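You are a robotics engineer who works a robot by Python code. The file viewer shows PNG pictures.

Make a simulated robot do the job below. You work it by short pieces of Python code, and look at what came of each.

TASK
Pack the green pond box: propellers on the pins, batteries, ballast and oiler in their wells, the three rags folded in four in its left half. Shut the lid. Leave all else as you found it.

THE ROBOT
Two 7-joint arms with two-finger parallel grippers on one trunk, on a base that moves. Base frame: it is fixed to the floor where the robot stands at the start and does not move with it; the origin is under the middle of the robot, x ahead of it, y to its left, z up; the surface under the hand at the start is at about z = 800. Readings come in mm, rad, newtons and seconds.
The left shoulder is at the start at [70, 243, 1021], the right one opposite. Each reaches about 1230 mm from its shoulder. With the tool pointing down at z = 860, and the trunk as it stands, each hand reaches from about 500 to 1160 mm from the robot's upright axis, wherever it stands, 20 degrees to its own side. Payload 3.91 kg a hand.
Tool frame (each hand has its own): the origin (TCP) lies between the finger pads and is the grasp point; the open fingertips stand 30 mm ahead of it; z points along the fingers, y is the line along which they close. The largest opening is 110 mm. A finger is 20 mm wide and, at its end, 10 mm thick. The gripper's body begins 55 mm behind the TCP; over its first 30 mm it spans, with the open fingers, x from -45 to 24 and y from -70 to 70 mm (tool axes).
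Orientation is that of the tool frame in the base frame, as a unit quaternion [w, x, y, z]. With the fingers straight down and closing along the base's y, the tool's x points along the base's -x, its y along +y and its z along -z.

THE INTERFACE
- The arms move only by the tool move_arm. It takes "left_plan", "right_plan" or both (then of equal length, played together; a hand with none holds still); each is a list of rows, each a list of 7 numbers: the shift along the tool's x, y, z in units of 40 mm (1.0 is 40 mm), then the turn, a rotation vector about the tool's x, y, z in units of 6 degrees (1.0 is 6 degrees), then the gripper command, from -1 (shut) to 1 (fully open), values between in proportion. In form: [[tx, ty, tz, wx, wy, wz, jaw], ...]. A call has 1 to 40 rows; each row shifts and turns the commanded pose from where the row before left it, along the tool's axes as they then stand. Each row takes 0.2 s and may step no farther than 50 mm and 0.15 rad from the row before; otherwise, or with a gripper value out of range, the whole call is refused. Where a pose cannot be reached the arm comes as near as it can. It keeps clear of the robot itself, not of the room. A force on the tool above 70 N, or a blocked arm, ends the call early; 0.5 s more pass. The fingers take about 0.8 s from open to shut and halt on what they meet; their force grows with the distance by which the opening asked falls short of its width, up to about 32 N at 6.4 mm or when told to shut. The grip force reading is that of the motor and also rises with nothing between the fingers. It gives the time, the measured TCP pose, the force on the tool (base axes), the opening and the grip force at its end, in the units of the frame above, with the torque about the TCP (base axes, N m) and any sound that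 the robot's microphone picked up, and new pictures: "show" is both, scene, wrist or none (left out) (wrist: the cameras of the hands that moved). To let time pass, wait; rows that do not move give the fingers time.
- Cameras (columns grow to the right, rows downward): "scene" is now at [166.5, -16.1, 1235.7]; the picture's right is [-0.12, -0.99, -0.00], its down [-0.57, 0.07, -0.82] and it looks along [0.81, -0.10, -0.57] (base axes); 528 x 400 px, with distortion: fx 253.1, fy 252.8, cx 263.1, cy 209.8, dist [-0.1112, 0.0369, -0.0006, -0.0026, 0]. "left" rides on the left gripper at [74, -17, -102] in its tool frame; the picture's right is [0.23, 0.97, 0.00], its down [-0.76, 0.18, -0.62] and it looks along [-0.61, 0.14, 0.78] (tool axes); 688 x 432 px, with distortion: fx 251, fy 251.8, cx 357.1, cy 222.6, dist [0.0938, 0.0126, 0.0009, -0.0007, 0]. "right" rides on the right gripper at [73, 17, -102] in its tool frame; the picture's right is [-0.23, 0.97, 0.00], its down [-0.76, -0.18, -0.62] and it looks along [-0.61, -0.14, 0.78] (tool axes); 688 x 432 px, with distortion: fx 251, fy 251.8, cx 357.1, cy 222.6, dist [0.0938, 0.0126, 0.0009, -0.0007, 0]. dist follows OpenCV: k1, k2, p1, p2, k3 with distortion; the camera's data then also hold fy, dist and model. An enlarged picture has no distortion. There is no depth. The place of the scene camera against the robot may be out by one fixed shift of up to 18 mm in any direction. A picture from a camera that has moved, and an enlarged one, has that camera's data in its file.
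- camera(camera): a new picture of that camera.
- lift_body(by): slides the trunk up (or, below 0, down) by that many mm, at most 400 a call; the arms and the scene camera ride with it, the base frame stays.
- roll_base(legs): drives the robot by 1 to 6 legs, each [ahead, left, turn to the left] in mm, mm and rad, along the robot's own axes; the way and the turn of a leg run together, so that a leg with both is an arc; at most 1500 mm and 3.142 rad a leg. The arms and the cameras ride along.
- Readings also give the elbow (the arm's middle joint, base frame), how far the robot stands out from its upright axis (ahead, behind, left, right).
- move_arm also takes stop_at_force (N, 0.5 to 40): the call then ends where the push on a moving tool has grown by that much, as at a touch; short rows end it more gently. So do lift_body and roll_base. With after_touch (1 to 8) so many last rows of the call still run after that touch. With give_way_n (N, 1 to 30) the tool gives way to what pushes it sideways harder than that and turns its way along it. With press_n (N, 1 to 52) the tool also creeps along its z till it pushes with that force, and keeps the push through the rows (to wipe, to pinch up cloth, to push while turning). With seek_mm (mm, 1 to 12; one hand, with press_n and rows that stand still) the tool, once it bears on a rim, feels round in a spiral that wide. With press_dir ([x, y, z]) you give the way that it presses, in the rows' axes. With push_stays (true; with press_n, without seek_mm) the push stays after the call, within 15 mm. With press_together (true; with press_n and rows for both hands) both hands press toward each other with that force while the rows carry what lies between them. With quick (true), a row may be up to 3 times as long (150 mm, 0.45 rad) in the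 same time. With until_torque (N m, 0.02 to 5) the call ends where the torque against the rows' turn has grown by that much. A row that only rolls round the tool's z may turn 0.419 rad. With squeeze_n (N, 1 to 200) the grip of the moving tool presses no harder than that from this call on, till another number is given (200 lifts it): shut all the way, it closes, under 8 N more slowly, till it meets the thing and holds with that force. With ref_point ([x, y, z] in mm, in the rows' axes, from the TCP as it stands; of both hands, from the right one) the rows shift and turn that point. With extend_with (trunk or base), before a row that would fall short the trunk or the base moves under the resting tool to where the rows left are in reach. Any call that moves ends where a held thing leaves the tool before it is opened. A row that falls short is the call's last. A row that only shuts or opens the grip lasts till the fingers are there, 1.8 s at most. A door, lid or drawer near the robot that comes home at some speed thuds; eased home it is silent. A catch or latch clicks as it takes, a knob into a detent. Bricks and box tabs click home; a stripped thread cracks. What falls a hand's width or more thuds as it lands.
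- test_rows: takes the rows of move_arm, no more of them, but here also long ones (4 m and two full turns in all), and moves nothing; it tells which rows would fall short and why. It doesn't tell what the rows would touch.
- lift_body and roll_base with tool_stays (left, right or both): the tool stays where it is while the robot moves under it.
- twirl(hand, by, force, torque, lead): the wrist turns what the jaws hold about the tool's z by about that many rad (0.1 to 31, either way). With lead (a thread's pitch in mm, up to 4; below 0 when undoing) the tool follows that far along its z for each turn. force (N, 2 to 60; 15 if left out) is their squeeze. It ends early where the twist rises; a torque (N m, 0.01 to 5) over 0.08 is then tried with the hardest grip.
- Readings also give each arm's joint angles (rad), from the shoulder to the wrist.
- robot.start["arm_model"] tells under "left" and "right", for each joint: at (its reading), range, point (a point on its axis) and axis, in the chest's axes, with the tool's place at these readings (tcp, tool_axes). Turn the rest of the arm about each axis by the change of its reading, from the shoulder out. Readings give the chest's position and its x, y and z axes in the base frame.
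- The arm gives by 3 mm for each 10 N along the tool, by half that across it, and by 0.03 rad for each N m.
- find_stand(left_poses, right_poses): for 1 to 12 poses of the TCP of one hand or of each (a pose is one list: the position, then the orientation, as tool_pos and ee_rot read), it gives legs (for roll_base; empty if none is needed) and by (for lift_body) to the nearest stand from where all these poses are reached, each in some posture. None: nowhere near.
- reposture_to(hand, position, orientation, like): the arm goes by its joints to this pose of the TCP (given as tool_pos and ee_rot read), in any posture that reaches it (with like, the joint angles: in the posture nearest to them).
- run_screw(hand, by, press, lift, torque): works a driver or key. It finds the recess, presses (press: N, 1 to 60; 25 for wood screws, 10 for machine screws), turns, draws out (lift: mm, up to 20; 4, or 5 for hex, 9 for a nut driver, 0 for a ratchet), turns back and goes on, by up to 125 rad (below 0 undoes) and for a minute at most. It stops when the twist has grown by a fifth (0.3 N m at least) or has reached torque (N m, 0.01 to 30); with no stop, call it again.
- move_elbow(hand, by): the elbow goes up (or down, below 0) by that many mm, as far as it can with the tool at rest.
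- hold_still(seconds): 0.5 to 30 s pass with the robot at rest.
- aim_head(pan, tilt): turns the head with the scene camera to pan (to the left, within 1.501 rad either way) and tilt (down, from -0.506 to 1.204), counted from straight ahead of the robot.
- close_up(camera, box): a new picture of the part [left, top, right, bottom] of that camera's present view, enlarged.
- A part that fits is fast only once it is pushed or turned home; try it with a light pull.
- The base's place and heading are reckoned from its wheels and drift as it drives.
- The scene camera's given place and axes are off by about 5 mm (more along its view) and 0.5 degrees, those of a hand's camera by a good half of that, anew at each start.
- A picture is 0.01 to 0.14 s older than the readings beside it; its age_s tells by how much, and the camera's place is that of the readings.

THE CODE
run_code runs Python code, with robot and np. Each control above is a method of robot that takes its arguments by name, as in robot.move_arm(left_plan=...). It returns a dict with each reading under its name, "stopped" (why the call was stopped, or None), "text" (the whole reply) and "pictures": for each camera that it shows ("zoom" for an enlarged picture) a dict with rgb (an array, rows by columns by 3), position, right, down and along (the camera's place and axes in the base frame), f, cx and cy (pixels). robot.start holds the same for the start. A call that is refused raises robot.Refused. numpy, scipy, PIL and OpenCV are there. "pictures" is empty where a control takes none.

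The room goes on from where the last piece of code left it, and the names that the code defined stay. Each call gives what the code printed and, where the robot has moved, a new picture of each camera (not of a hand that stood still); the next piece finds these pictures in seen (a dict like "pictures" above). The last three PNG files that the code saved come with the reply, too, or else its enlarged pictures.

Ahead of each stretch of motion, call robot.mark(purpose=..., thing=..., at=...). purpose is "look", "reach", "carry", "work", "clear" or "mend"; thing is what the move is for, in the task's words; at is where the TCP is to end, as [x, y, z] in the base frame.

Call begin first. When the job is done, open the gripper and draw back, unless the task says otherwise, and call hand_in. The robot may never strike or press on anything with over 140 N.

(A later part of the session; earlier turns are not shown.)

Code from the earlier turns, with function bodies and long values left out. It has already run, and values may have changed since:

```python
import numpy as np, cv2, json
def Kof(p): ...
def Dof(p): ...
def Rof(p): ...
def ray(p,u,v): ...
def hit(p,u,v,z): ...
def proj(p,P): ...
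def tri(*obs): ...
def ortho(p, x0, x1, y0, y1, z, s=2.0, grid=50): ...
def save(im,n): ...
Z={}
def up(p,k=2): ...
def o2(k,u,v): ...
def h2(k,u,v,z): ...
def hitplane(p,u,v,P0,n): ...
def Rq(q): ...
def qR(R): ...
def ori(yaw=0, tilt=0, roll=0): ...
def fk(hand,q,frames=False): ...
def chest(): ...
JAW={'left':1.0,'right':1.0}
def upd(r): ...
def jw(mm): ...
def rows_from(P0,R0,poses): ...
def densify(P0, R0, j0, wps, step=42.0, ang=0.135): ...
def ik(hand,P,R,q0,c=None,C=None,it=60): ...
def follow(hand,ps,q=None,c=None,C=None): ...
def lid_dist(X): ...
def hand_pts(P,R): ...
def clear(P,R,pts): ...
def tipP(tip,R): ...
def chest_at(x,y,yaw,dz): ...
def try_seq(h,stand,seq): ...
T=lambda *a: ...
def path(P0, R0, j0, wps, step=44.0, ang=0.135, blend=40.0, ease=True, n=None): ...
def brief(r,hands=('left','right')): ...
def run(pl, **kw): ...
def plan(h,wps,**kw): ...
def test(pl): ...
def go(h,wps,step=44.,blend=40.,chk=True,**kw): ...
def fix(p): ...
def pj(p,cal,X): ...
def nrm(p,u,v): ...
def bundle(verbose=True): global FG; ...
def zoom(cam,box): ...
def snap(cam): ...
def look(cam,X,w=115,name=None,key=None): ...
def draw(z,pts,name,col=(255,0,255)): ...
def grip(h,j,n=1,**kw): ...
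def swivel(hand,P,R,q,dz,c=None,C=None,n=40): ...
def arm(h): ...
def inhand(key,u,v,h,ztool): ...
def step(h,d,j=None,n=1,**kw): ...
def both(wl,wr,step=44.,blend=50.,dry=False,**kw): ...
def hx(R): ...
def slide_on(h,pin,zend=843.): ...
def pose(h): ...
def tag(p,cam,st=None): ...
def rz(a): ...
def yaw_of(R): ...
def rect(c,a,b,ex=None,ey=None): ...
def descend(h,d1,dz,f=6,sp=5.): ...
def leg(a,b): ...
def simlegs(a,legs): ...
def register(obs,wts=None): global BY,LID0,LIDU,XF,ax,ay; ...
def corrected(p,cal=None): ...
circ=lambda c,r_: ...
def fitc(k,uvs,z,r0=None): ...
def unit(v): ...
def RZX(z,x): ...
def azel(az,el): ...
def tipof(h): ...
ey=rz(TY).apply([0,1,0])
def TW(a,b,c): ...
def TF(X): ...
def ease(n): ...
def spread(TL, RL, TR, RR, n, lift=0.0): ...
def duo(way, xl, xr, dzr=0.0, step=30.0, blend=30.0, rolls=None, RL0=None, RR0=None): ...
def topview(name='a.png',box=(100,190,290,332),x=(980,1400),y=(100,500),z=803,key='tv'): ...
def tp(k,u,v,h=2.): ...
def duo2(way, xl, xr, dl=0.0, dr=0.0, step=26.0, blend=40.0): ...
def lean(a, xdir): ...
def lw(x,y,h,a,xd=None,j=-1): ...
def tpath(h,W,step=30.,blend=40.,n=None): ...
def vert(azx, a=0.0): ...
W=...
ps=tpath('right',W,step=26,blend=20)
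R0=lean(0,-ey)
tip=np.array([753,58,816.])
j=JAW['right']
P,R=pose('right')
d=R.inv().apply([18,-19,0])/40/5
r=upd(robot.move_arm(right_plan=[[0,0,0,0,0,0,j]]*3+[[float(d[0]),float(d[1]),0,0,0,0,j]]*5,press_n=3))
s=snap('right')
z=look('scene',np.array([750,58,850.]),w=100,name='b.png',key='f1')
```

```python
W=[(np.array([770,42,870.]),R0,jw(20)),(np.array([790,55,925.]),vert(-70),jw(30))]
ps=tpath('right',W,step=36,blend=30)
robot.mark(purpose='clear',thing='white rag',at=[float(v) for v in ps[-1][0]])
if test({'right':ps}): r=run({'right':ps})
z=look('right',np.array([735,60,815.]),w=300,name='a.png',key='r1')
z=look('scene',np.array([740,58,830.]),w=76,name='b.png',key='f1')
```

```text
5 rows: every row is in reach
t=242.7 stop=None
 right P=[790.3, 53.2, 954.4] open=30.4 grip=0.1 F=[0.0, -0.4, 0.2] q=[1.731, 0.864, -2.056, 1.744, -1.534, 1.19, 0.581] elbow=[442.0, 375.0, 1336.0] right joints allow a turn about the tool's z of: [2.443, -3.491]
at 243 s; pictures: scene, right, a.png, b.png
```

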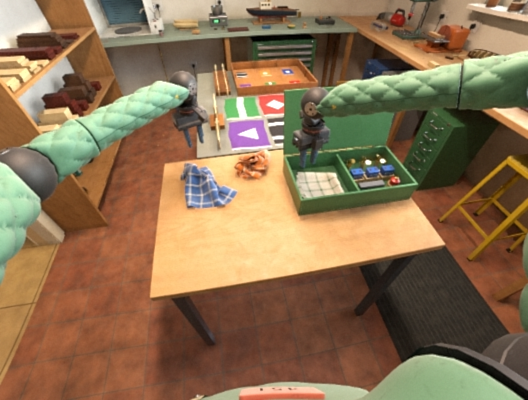

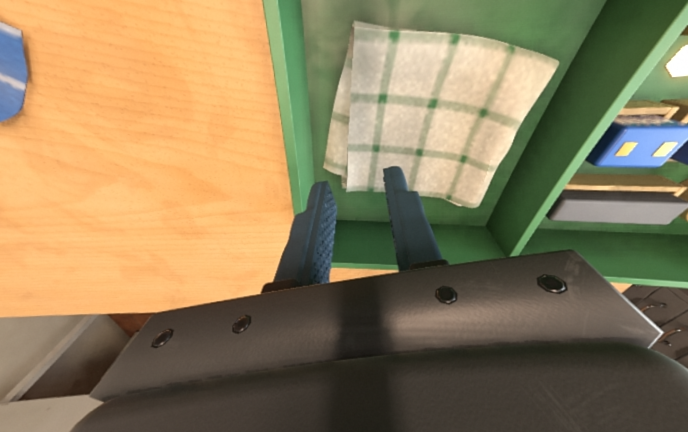

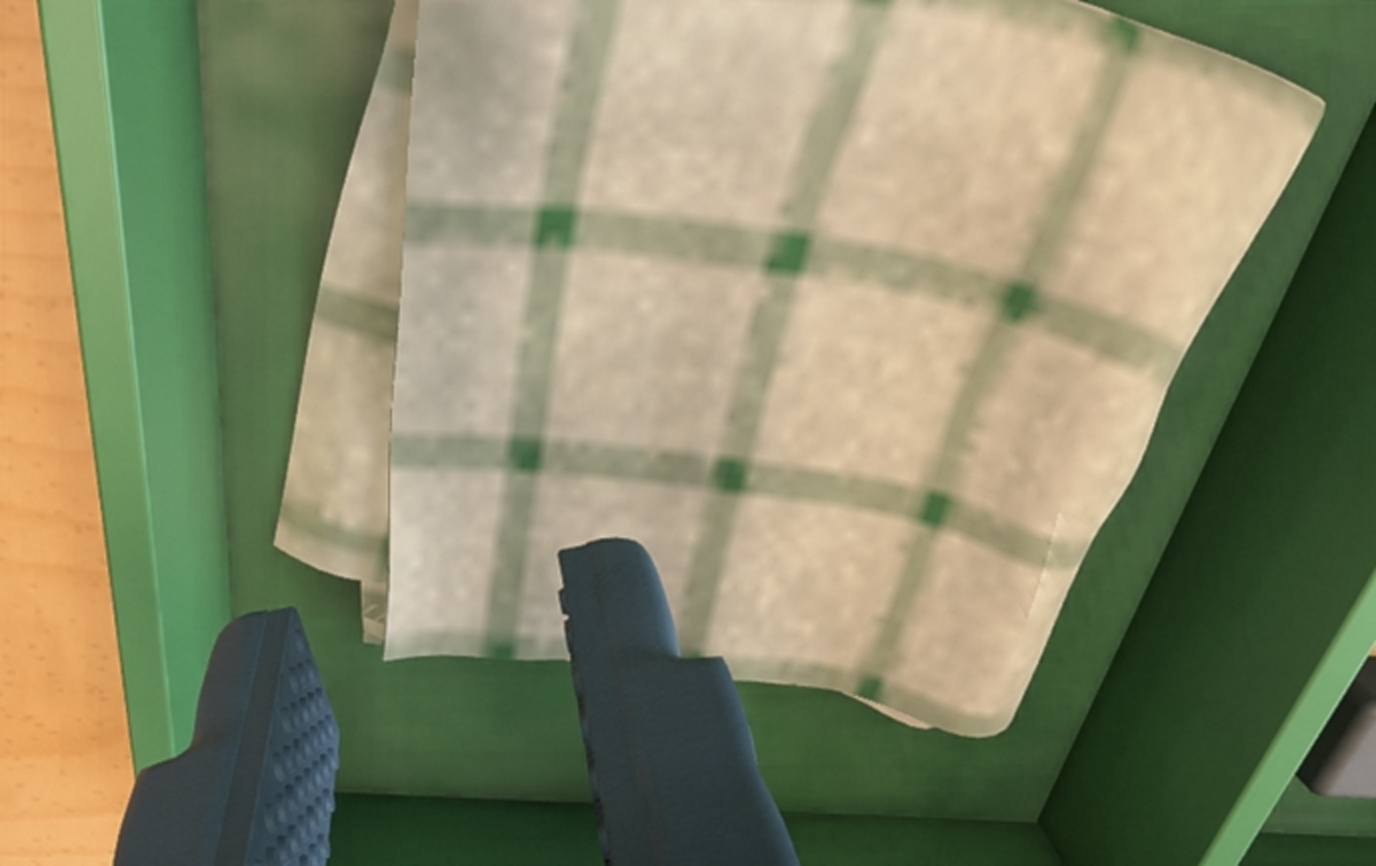

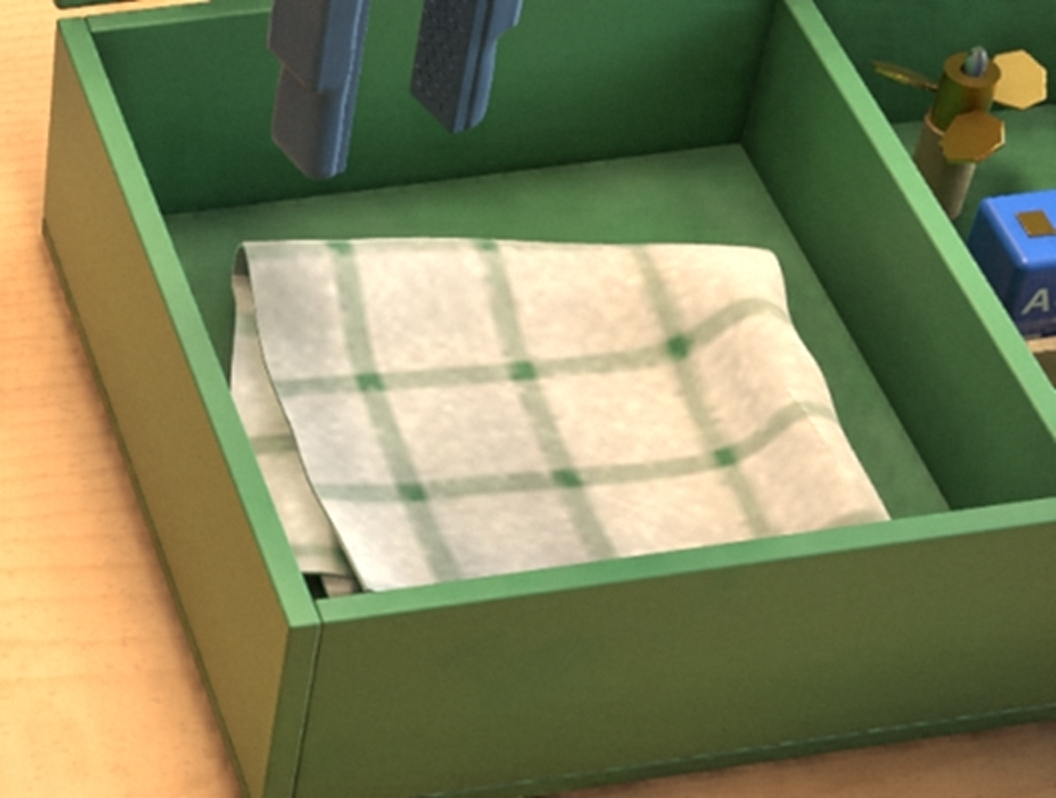

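```python
for n,uv,z_ in [('c1',(386,660),815),('c2',(275,545),818),('c4',(364,641),811),('fn',(1000,737),815),('ff',(1325,103),818)]:
    print(n,np.round(h2('r1',*uv,z_),1))
z=look('left',np.array([1160,-105,803.]),w=170,name='a.png',key='lb')
z=look('scene',np.array([1110,-40,805.]),w=70,name='b.png',key='cb3')
```

```text
c1 [794.6 124.1 815. ]
c2 [820.9  96.6 818. ]
c4 [800.1 122.1 811. ]
fn [645.  127.9 815. ]
ff [646.1  -7.3 818. ]
at 243 s; pictures: a.png, b.png
```

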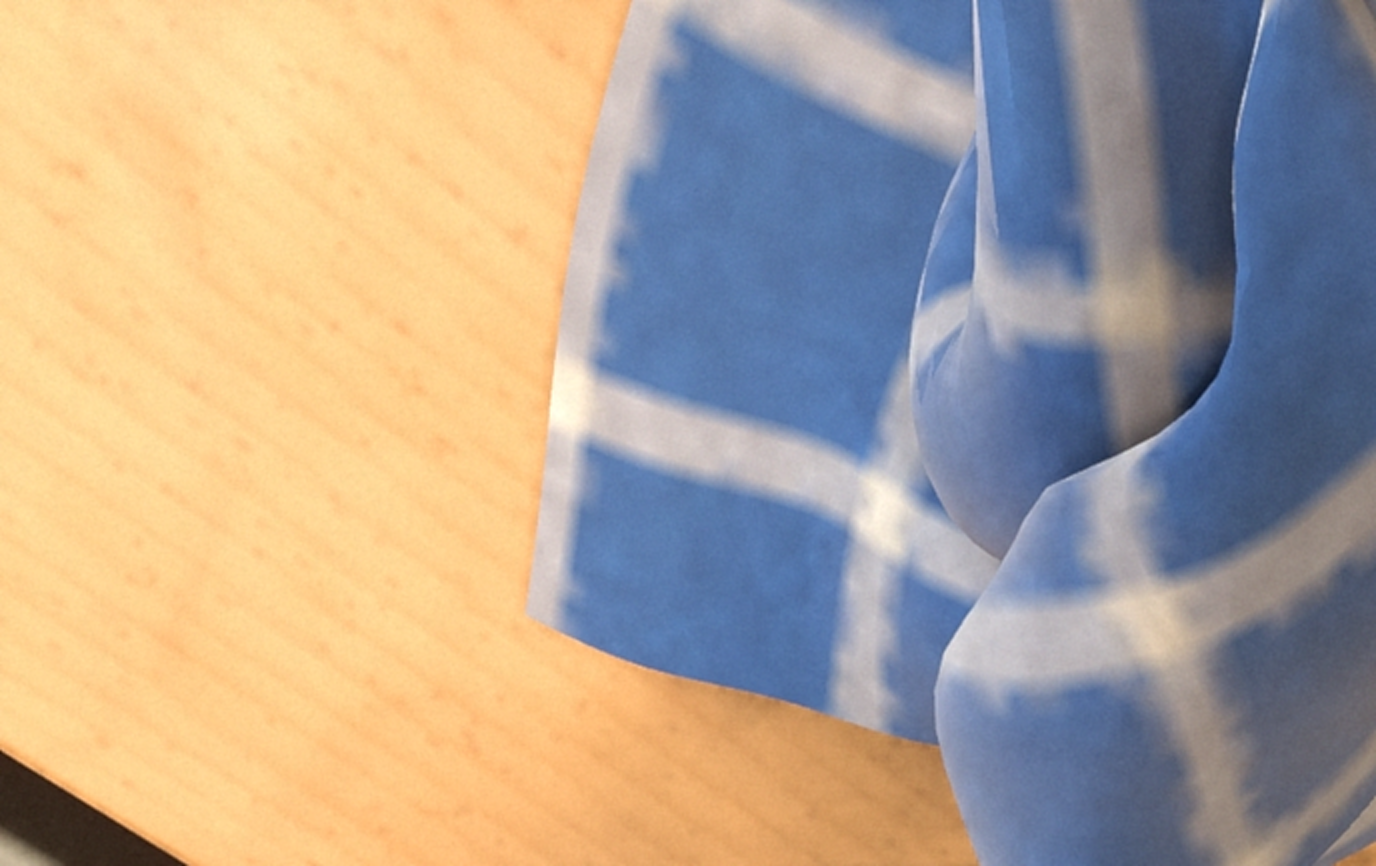

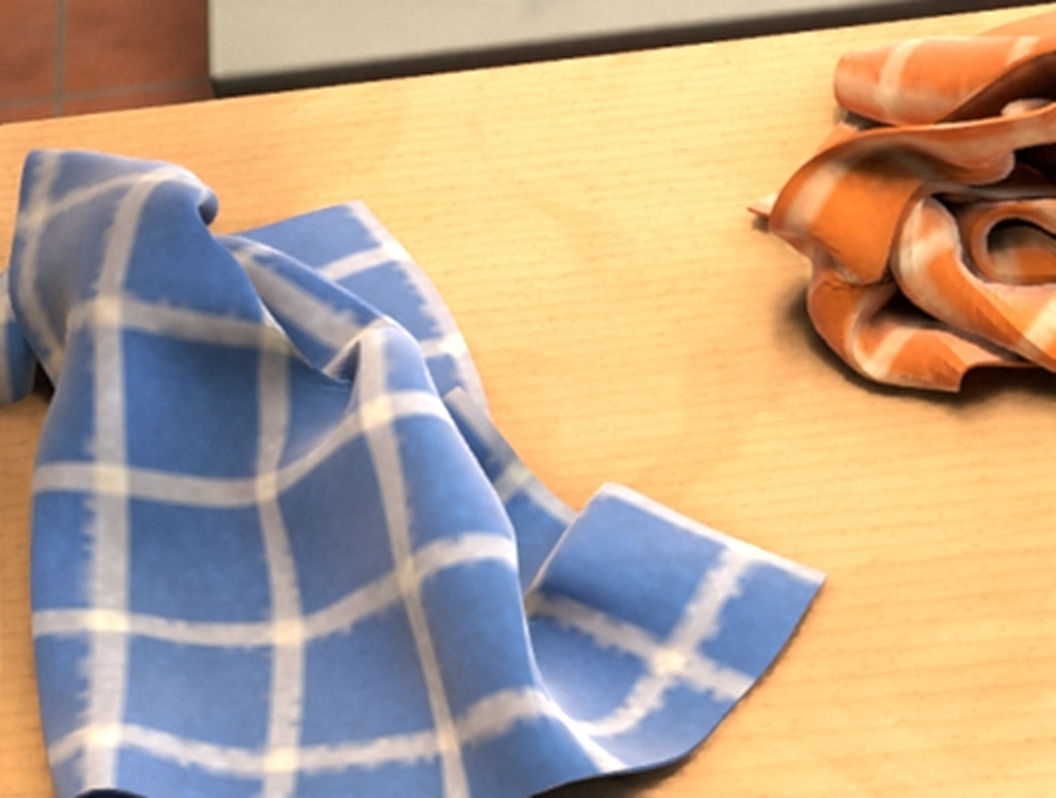

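```python
B_,e=T(('lb',527,613),('cb3',360,201));print(B_,e)
B1,e=T(('lb',553,395),('cb3',405,248));print(B1,e)
Bh=[h2('lb',u,v,802) for u,v in[(527,613),(551,400),(590,150)]];print(np.round(Bh,1))
print(np.round([h2('cb3',827,578,801),h2('cb3',742,540,809),h2('cb3',608,484,814),h2('cb3',747,697,803)],1))
dB=unit((Bh[1]-Bh[0])*[1,1,0]);azB=np.degrees(np.arctan2(dB[1],dB[0]));print(azB)
A_=np.array([1036.4,29.5,801]);azA=-14.
RB=vert(azB,-1.5);RA=vert(azA,1.5)
nB=RB.apply([0,1,0])*[1,1,0];nA=-RA.apply([0,1,0])*[1,1,0];dA=azel(azA,0)
op=27
tB=np.r_[Bh[0][:2],801]+dB*14+nB*(21-op/2);tA=A_+dA*15+nA*(21-op/2)
print(tB,tA)
wl=[(tipP(tB+[0,0,70],RB),RB,jw(op)),(tipP(tB+[0,0,25],RB),RB,jw(op))]
wr=[(tipP(np.array([900,70,935.]),vert(-45)),vert(-45),jw(op)),(tipP(tA+[-10,5,80],RA),RA,jw(op)),(tipP(tA+[0,0,32],RA),RA,jw(op))]
pl,pr=both(wl,wr,dry=True)
print(test({'left':pl+[(tipP(tB,RB),RB,jw(op))],'right':pr+[(tipP(tA,RA),RA,jw(op))]}))
camL=tipP(tB,RB)+RB.apply([74,-17,-102]);camR=tipP(tA,RA)+RA.apply([73,17,-102]);print(np.linalg.norm(camL-camR))
from scipy.spatial.distance import cdist
print(cdist(hand_pts(tipP(tB,RB),RB),hand_pts(tipP(tA,RA),RA)).min())
```

```text
[1159.3 -136.   800.4] [0.2, 0.2]
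[1146.6 -113.6  800.6] [0.3, 0.3]
[[1158.9 -135.5  802. ]
 [1146.9 -113.8  802. ]
 [1135.3  -90.7  802. ]]
[[1036.4   30.4  801. ]
 [1056.9   22.3  809. ]
 [1090.     2.9  814. ]
 [1058.    71.6  803. ]]
119.14022115714853
[1158.7 -119.6  801. ] [1052.8   33.1  801. ]
10 rows: every row is in reach
11 rows: every row is in reach
True
62.109504046530674
18.979913285492394
at 243 s; pictures: scene
```

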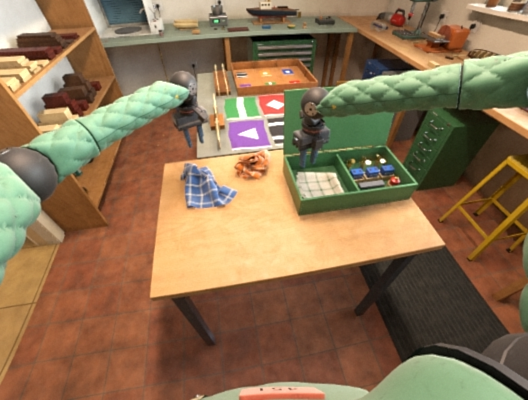

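```python
azA=-18.;RA=vert(azA,1.5);nA=-RA.apply([0,1,0])*[1,1,0];dA=azel(azA,0)
tA=A_+dA*15+nA*(21-op/2)
wr=[(tipP(np.array([900,65,935.]),vert(-45)),vert(-45),jw(op)),(tipP(tA+[-25,5,85],RA),RA,jw(op)),(tipP(tA+[0,0,30],RA),RA,jw(op))]
robot.mark(purpose='reach',thing='blue rag',at=[float(v) for v in tipP(tA,RA)])
r=go('right',wr,step=40,blend=50)
z=look('right',A_+[15,5,0],w=200,name='a.png',key='r1')
z=look('scene',A_+[20,0,10],w=50,name='b.png',key='f1')
```

```text
10 rows: every row is in reach
t=245.9 stop=None
 right P=[1052.8, 31.0, 860.1] open=27.7 grip=0.1 F=[0.2, -0.1, 0.2] q=[1.55, 0.424, -1.991, 1.492, -1.543, 1.134, -0.112] elbow=[651.0, 259.0, 1269.0] right joints allow a turn about the tool's z of: [3.142, -2.793]
at 246 s; pictures: scene, right, a.png, b.png
```

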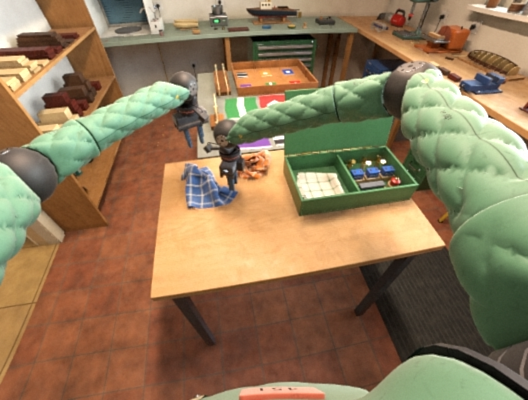

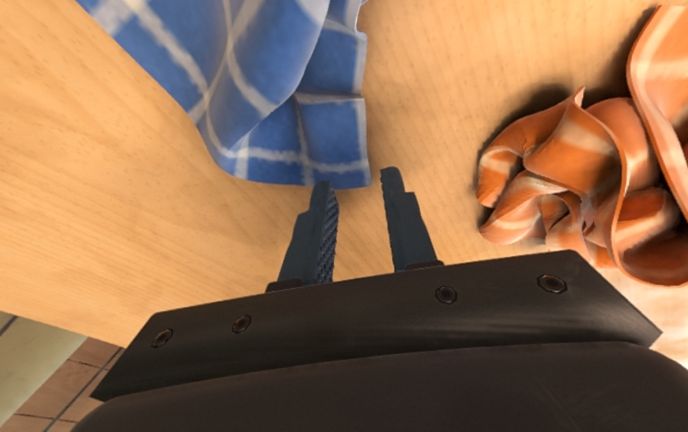

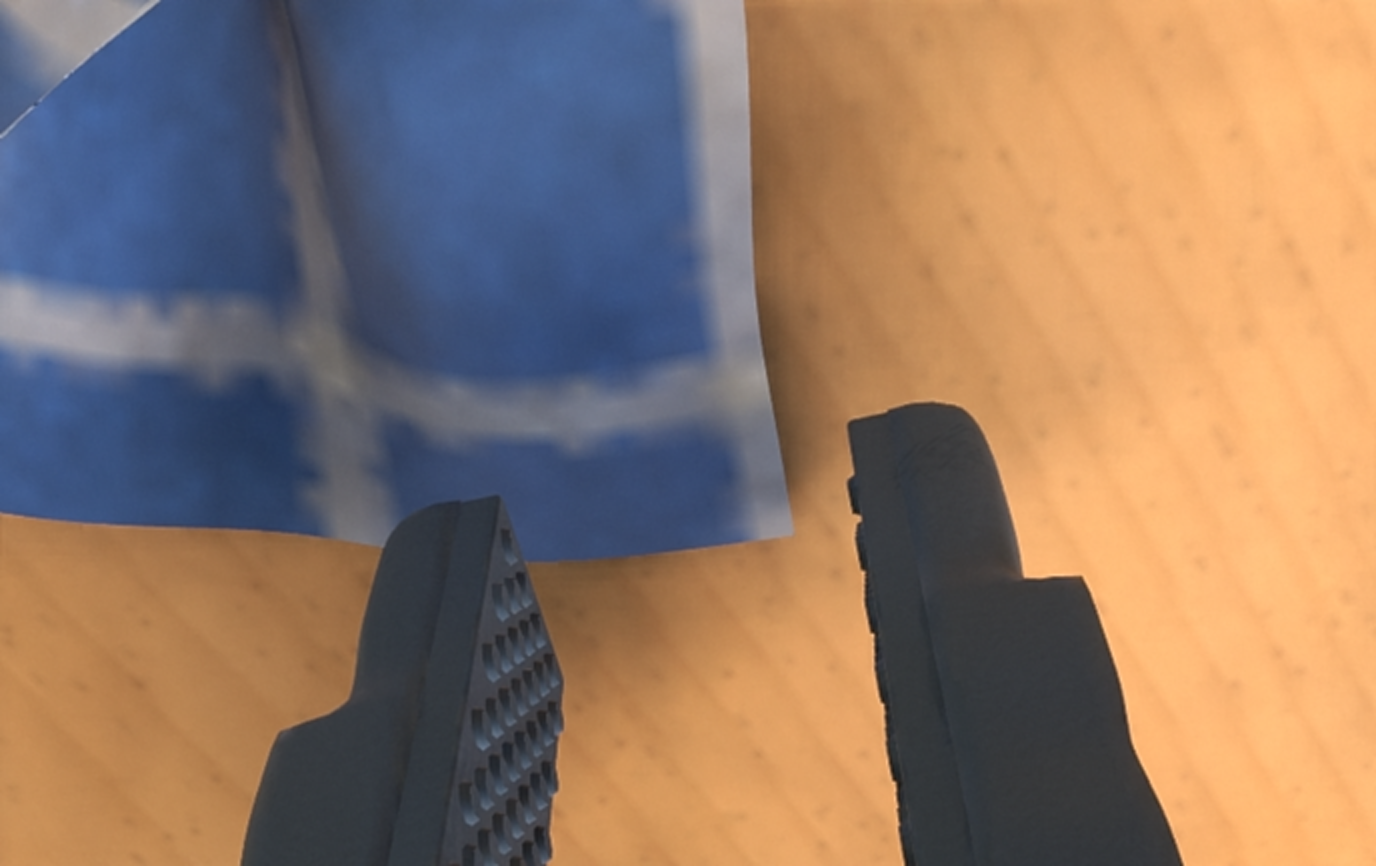

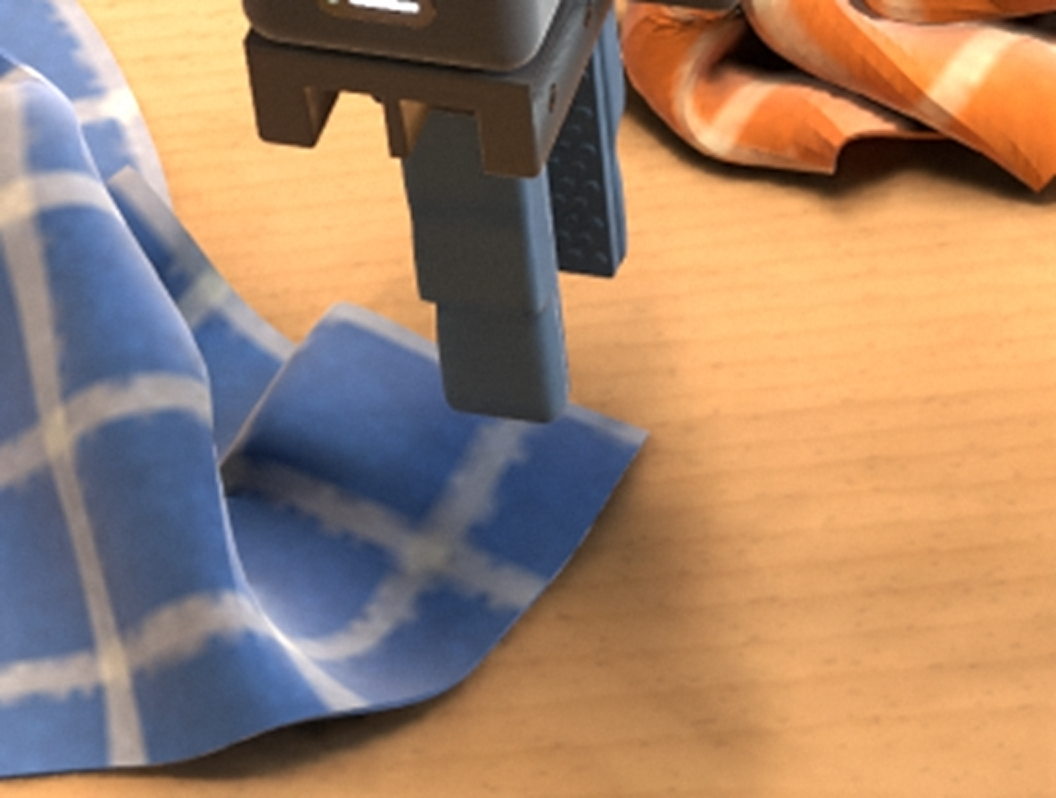

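```python
Z['or1']=zoom('right',[450,0,688,300]);Z['ol1']=zoom('left',[0,0,240,120])
A2,e=T(('r1',792,535),('f1',650,433));print(A2,e)
print(T(('r1',735,385),('f1',520,415)))
print(np.round(RA.inv().apply(A2-tA),1),np.round(RA.inv().apply(h2('r1',762,350,809)-tA),1))
tA=np.r_[A2[:2],801]+dA*15+nA*(21-op/2)
r=go('right',[(tipP(tA+[0,0,3],RA),RA,None)],step=20)
j=JAW['right']
r=upd(robot.move_arm(right_plan=[[0,0,0,0,0,0,j]]*3,press_n=5));brief(r,['right']);print(tipof('right')-tA)
z=zoom('right',[260,100,440,260]);save(up(z),'a.png')
```

```text
[1036.    31.1  802.3] [0.1, 0.1]
(array([1057.2,   27.2,  806.9]), [1.8, 1.8])
[-15.9   6.1  -1.4] [ 7.8  7.4 -8.2]
3 rows: every row is in reach
t=246.9 stop=None
 right P=[1051.7, 32.5, 834.4] open=27.7 grip=0.1 F=[0.2, -0.3, 0.4] q=[1.527, 0.412, -2.011, 1.471, -1.55, 1.107, -0.117] elbow=[656.0, 258.0, 1257.0] right joints allow a turn about the tool's z of: [3.142, -2.793]
t=248.0 stop=None
 right P=[1052.0, 32.3, 831.3] open=27.7 grip=0.3 F=[-0.6, 0.2, 6.3] q=[1.522, 0.41, -2.011, 1.464, -1.55, 1.105, -0.12] elbow=[658.0, 258.0, 1254.0] right joints allow a turn about the tool's z of: [3.142, -2.793]
[-0.2 -0.3  0.3]
at 248 s; pictures: scene, right, a.png
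```

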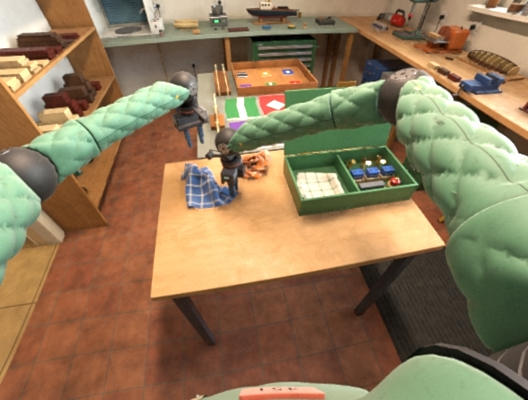

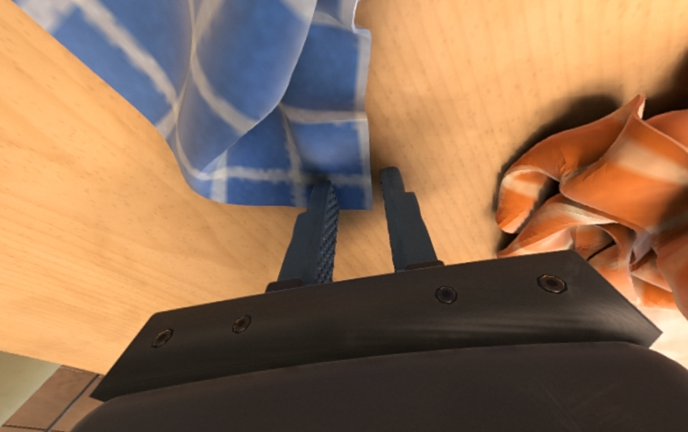

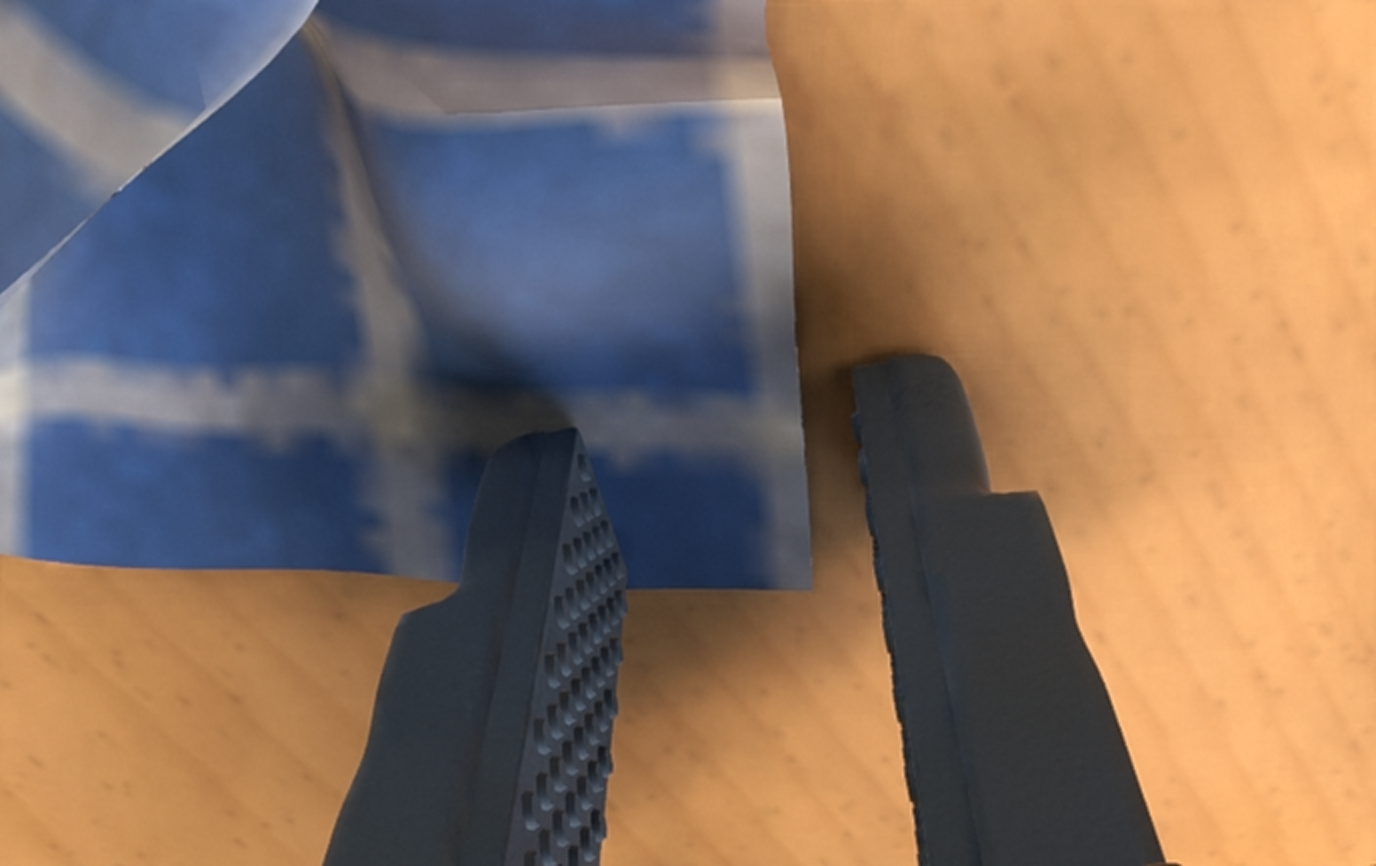

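```python
def scoop(h,side,op,n=4,f=5,end=1.5):
    # side: +1 if the inner finger is the one on tool +y
    rows=[[0,side*(op-end)/2/n/40,0,0,0,0,jw(op*(1-(i+1)/n))] for i in range(n)]+[[0,0,0,0,0,0,-1]]
    r=upd(robot.move_arm(**{h+'_plan':rows},press_n=f));JAW[h]=-1;brief(r,[h]);return r
robot.mark(purpose='work',thing='blue rag',at=[float(v) for v in pose('right')[0]+nA*13])
r=scoop('right',-1,27);print(RA.inv().apply(tipof('right')-tA))
z=zoom('right',[260,100,440,260]);save(up(z),'a.png')
z=look('scene',A_+[20,0,10],w=50,name='b.png',key='f1')
```

```text
t=249.1 stop=None
 right P=[1056.2, 43.8, 831.7] open=2.0 grip=23.3 F=[-0.2, -1.2, 4.2] q=[1.525, 0.41, -2.014, 1.491, -1.559, 1.108, -0.094] elbow=[657.0, 258.0, 1255.0] right joints allow a turn about the tool's z of: [3.142, -2.793]
[  0.2 -11.9  -0.4]
at 249 s; pictures: scene, right, a.png, b.png
```

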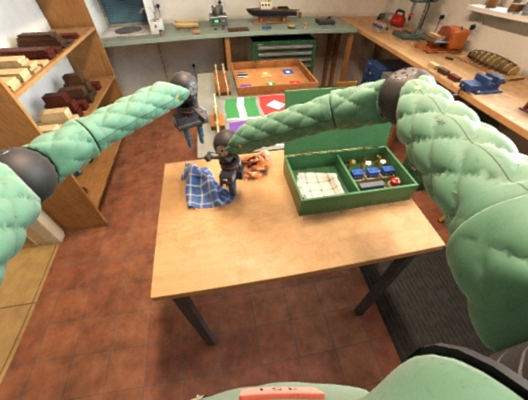

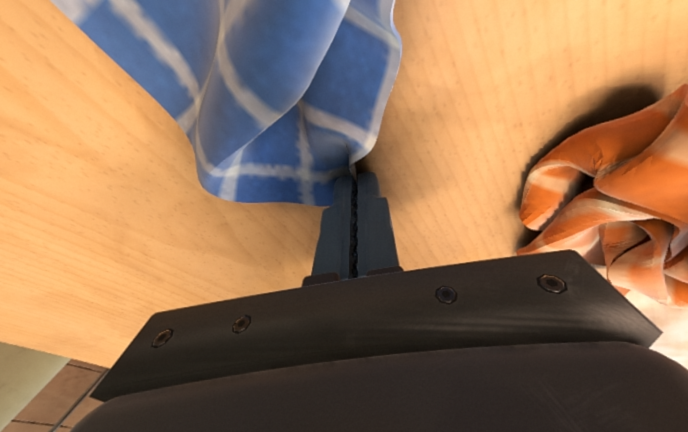

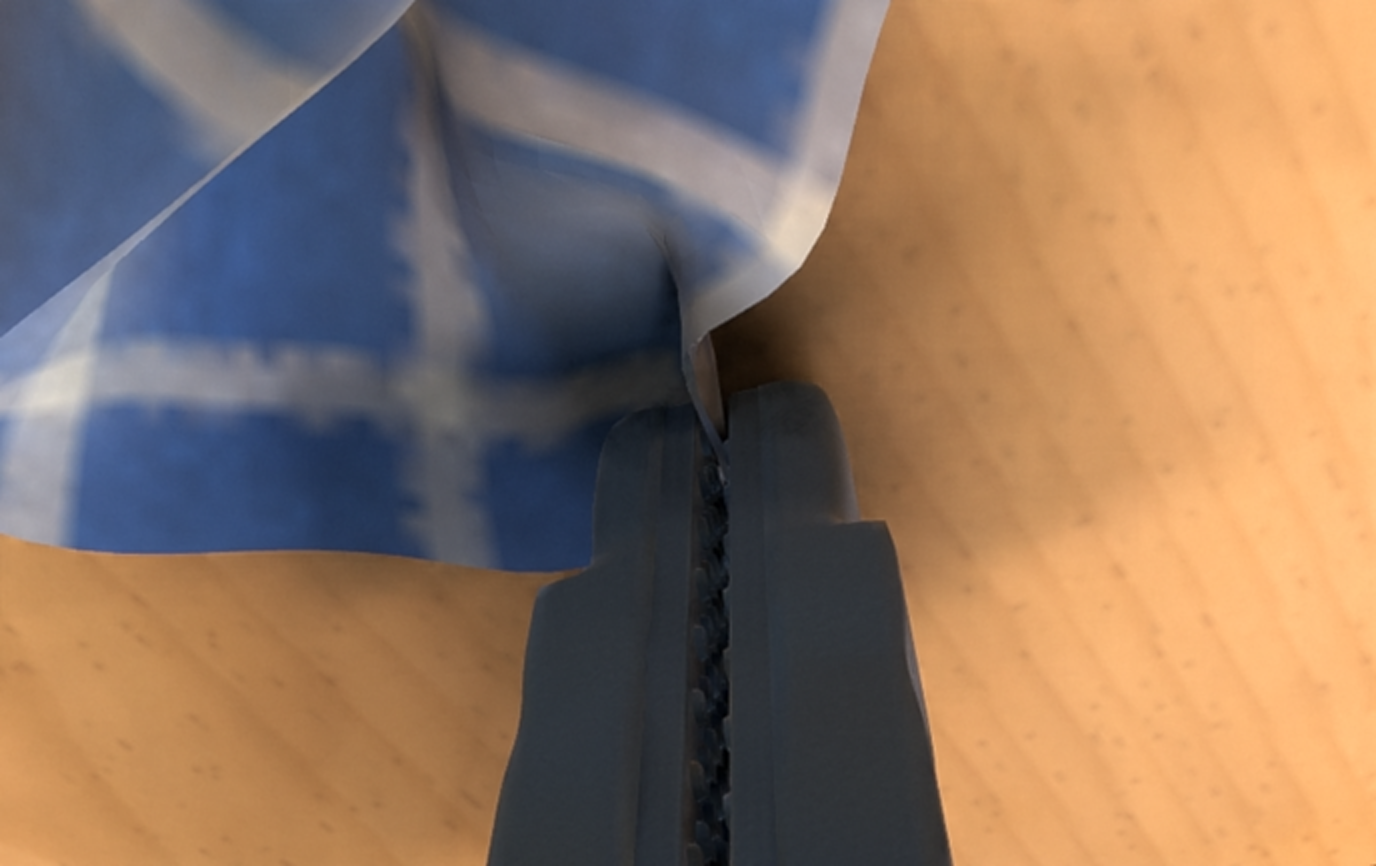

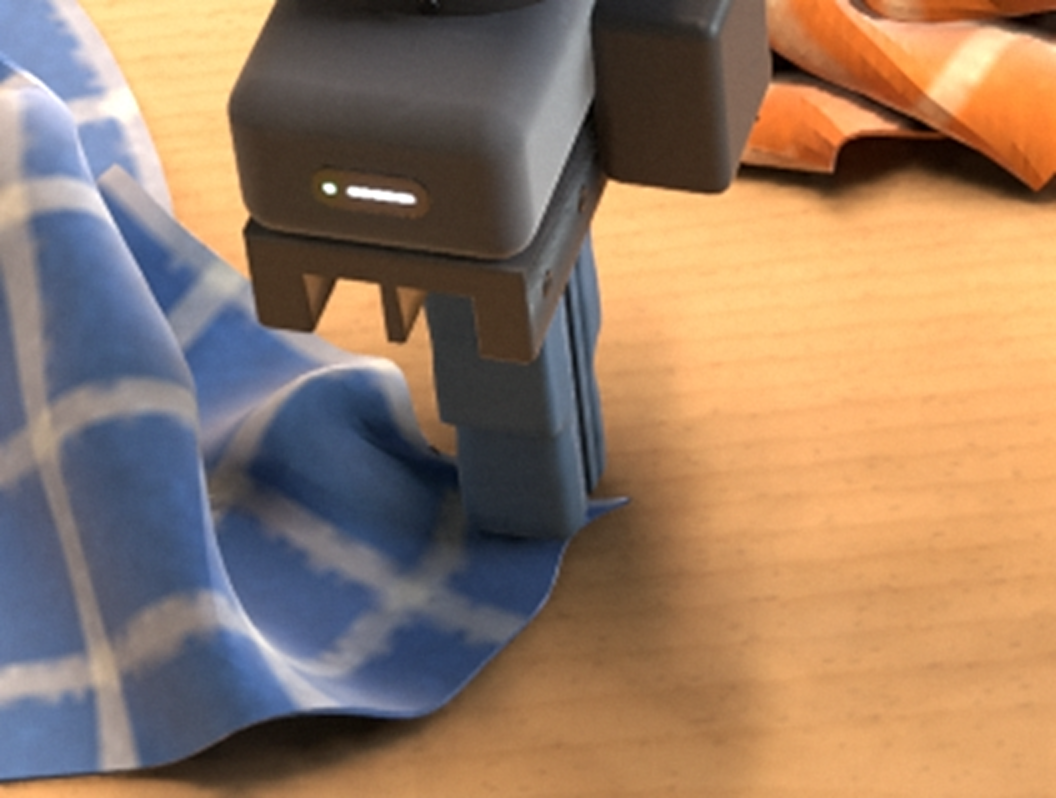

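```python
RA2=vert(-5)
wr=[(pose('right')[0]+[0,3,25],RA,-1),(tipP(np.array([1030,70,850.]),RA2),RA2,-1)]
wl=[(tipP(tB+[0,0,80],RB),RB,jw(op)),(tipP(tB+[0,0,35],RB),RB,jw(op))]
robot.mark(purpose='reach',thing='blue rag',at=[float(v) for v in tipP(tB,RB)])
r=both(wl,wr,step=25,blend=20)
z=look('left',tB,w=200,name='a.png',key='l1')
z=look('scene',np.array([1110,-30,820.]),w=90,name='b.png',key='f1')
z=zoom('right',[230,60,470,260]);save(up(z),'c.png')
```

```text
5 rows: every row is in reach
t=251.4 stop=None
 left P=[1159.0, -117.8, 866.6] open=27.3 grip=0.1 F=[0.1, 0.2, 0.1] q=[1.262, 0.23, -1.417, 0.935, -1.88, 1.47, -2.016] elbow=[1412.1, 317.0, 1137.0]
 right P=[1029.4, 70.7, 878.2] open=2.0 grip=22.8 F=[0.3, -0.4, 0.2] q=[1.592, 0.494, -2.014, 1.644, -1.6, 1.127, -0.243] elbow=[614.0, 271.0, 1289.0] left joints allow a turn about the tool's z of: [0.873, -5.236] right joints allow a turn about the tool's z of: [3.142, -2.618]
at 251 s; pictures: scene, right, left, a.png, b.png, c.png
```

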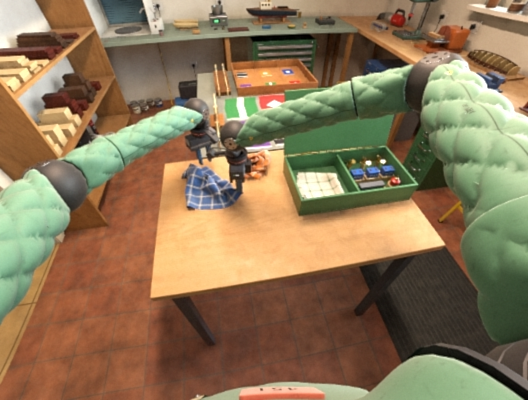

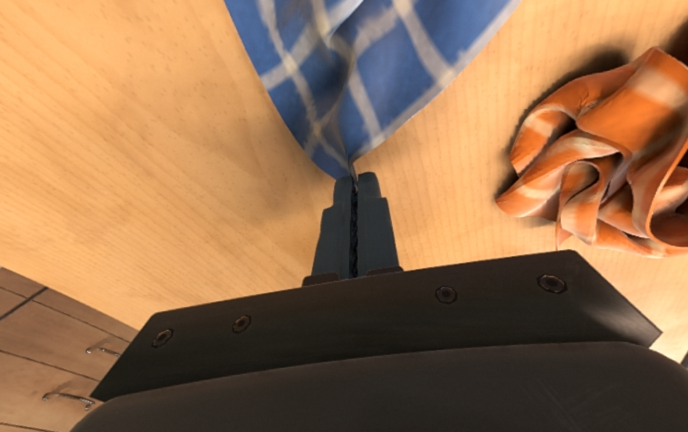

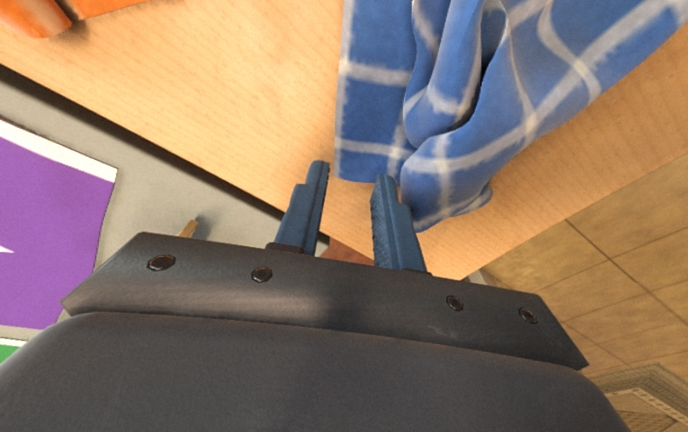

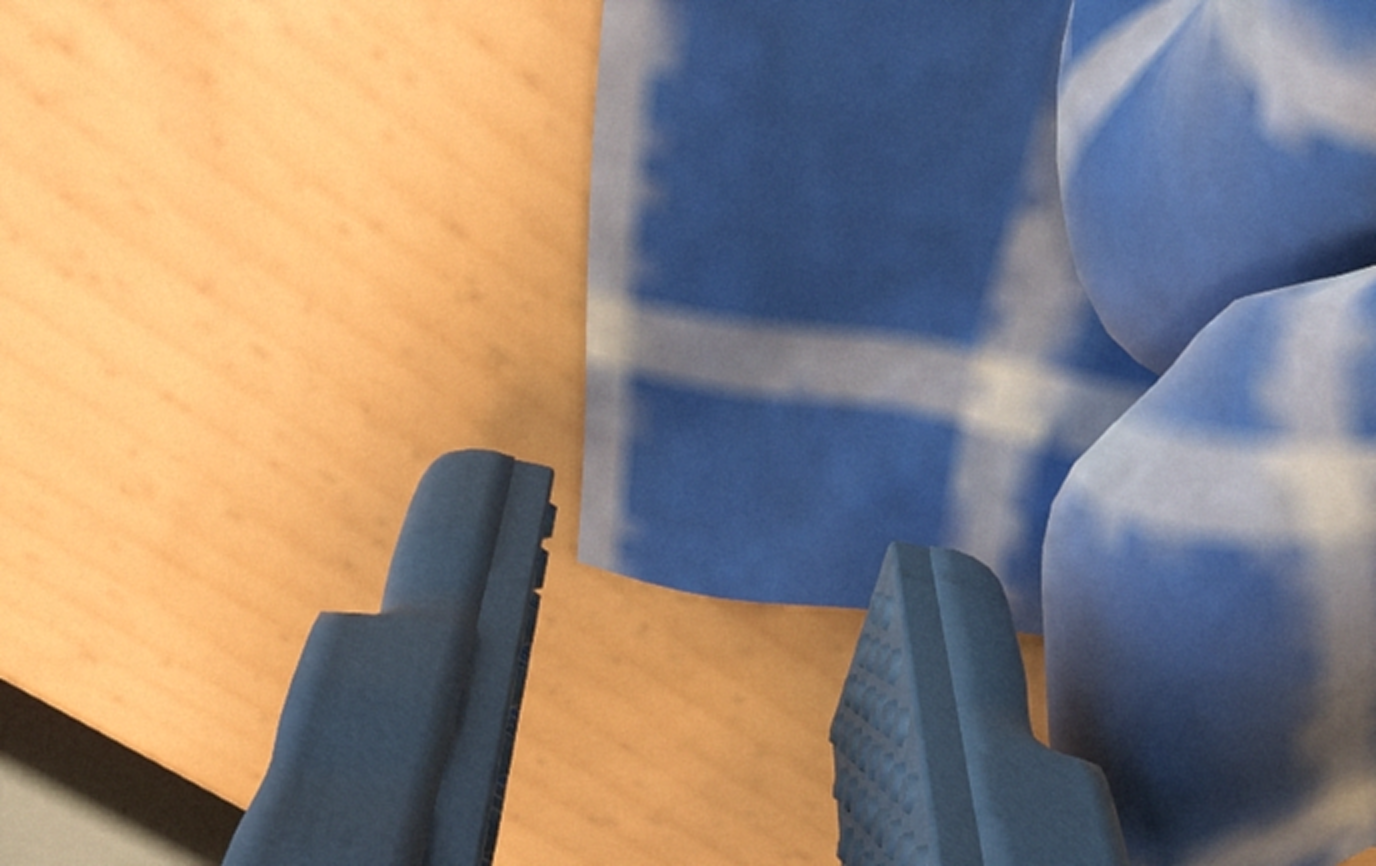

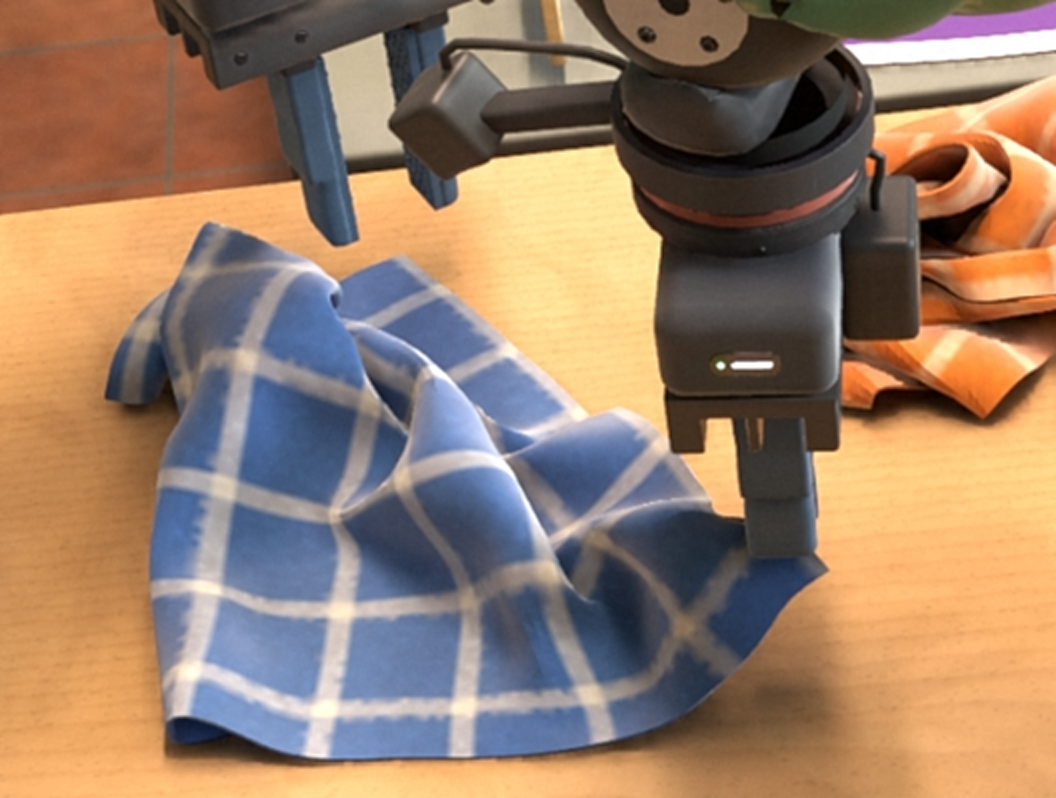

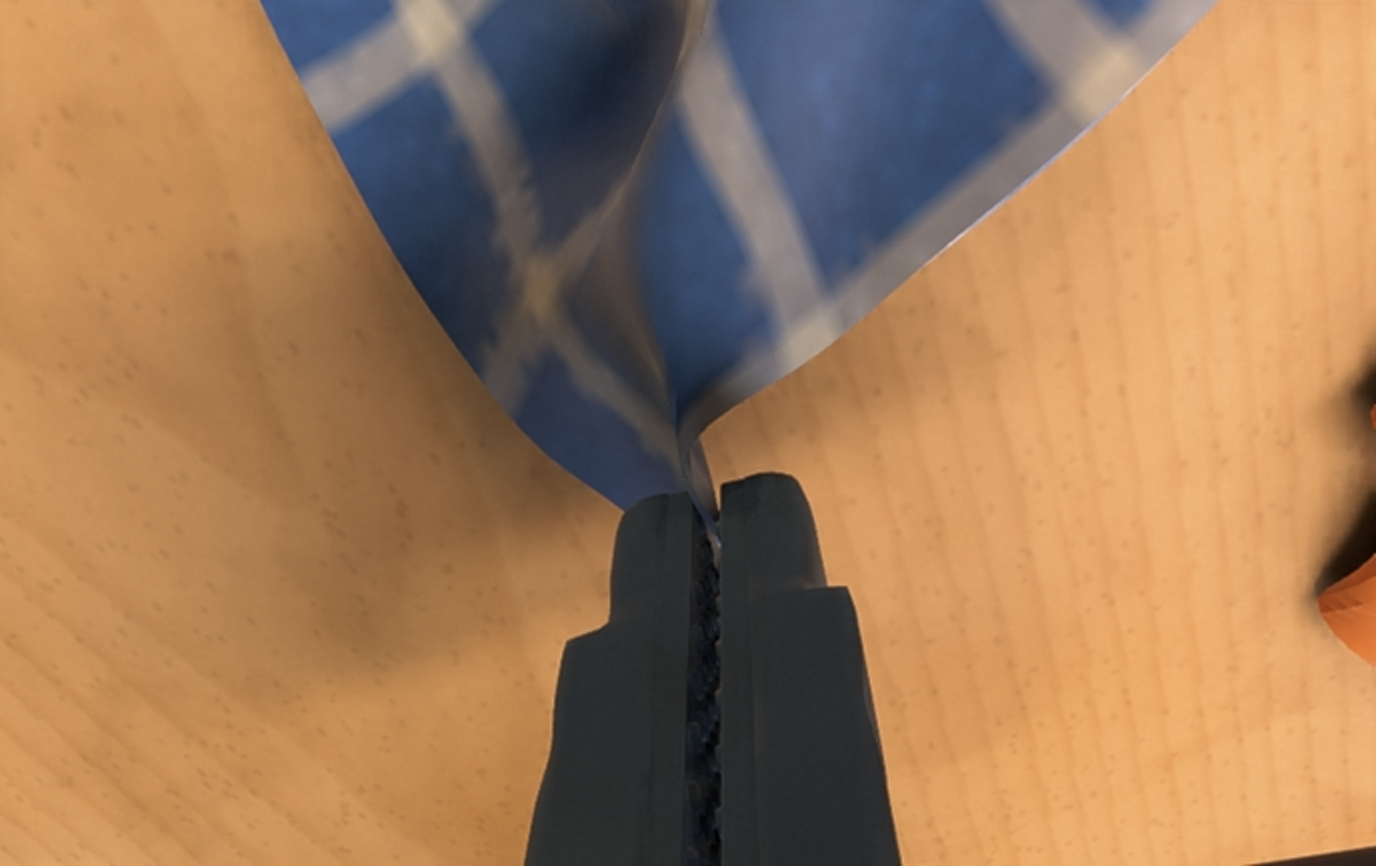

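```python
Bh=[h2('l1',u,v,801.5) for u,v in[(580,563),(586,330),(603,0)]];print(np.round(Bh,1),T(('l1',580,563),('f1',402,256)))
dB=unit((Bh[1]-Bh[0])*[1,1,0]);azB=np.degrees(np.arctan2(dB[1],dB[0]));print(azB)
RB=vert(azB,-1.5);nB=RB.apply([0,1,0])*[1,1,0]
tB=np.r_[Bh[0][:2],801]+dB*15+nB*(22-op/2)
r=go('left',[(tipP(tB+[0,0,3],RB),RB,None)],step=20)
j=JAW['left']
r=upd(robot.move_arm(left_plan=[[0,0,0,0,0,0,j]]*3,press_n=5));brief(r,['left']);print(RB.inv().apply(tipof('left')-tB))
z=zoom('left',[260,100,440,260]);save(up(z),'a.png')
```

```text
[[1160.4 -138.8  801.5]
 [1144.6 -118.3  801.5]
 [1126.9  -94.1  801.5]] (array([1161.1, -139.8,  799.5]), [0.1, 0.1])
127.60773973131012
3 rows: every row is in reach
t=252.5 stop=None
 left P=[1158.1, -121.0, 834.1] open=27.3 grip=0.1 F=[0.2, 0.1, -0.1] q=[1.234, 0.199, -1.419, 0.867, -1.89, 1.44, -1.902] elbow=[1396.0, 318.0, 1122.0] left joints allow a turn about the tool's z of: [1.047, -5.061]
t=253.3 stop=None
 left P=[1158.0, -121.0, 831.2] open=26.9 grip=0.0 F=[-0.5, -1.1, 5.8] q=[1.232, 0.195, -1.421, 0.86, -1.89, 1.436, -1.906] elbow=[1394.0, 318.0, 1121.0] left joints allow a turn about the tool's z of: [1.047, -5.061]
[-0.3  0.3 -0.2]
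at 253 s; pictures: scene, left, a.png
```

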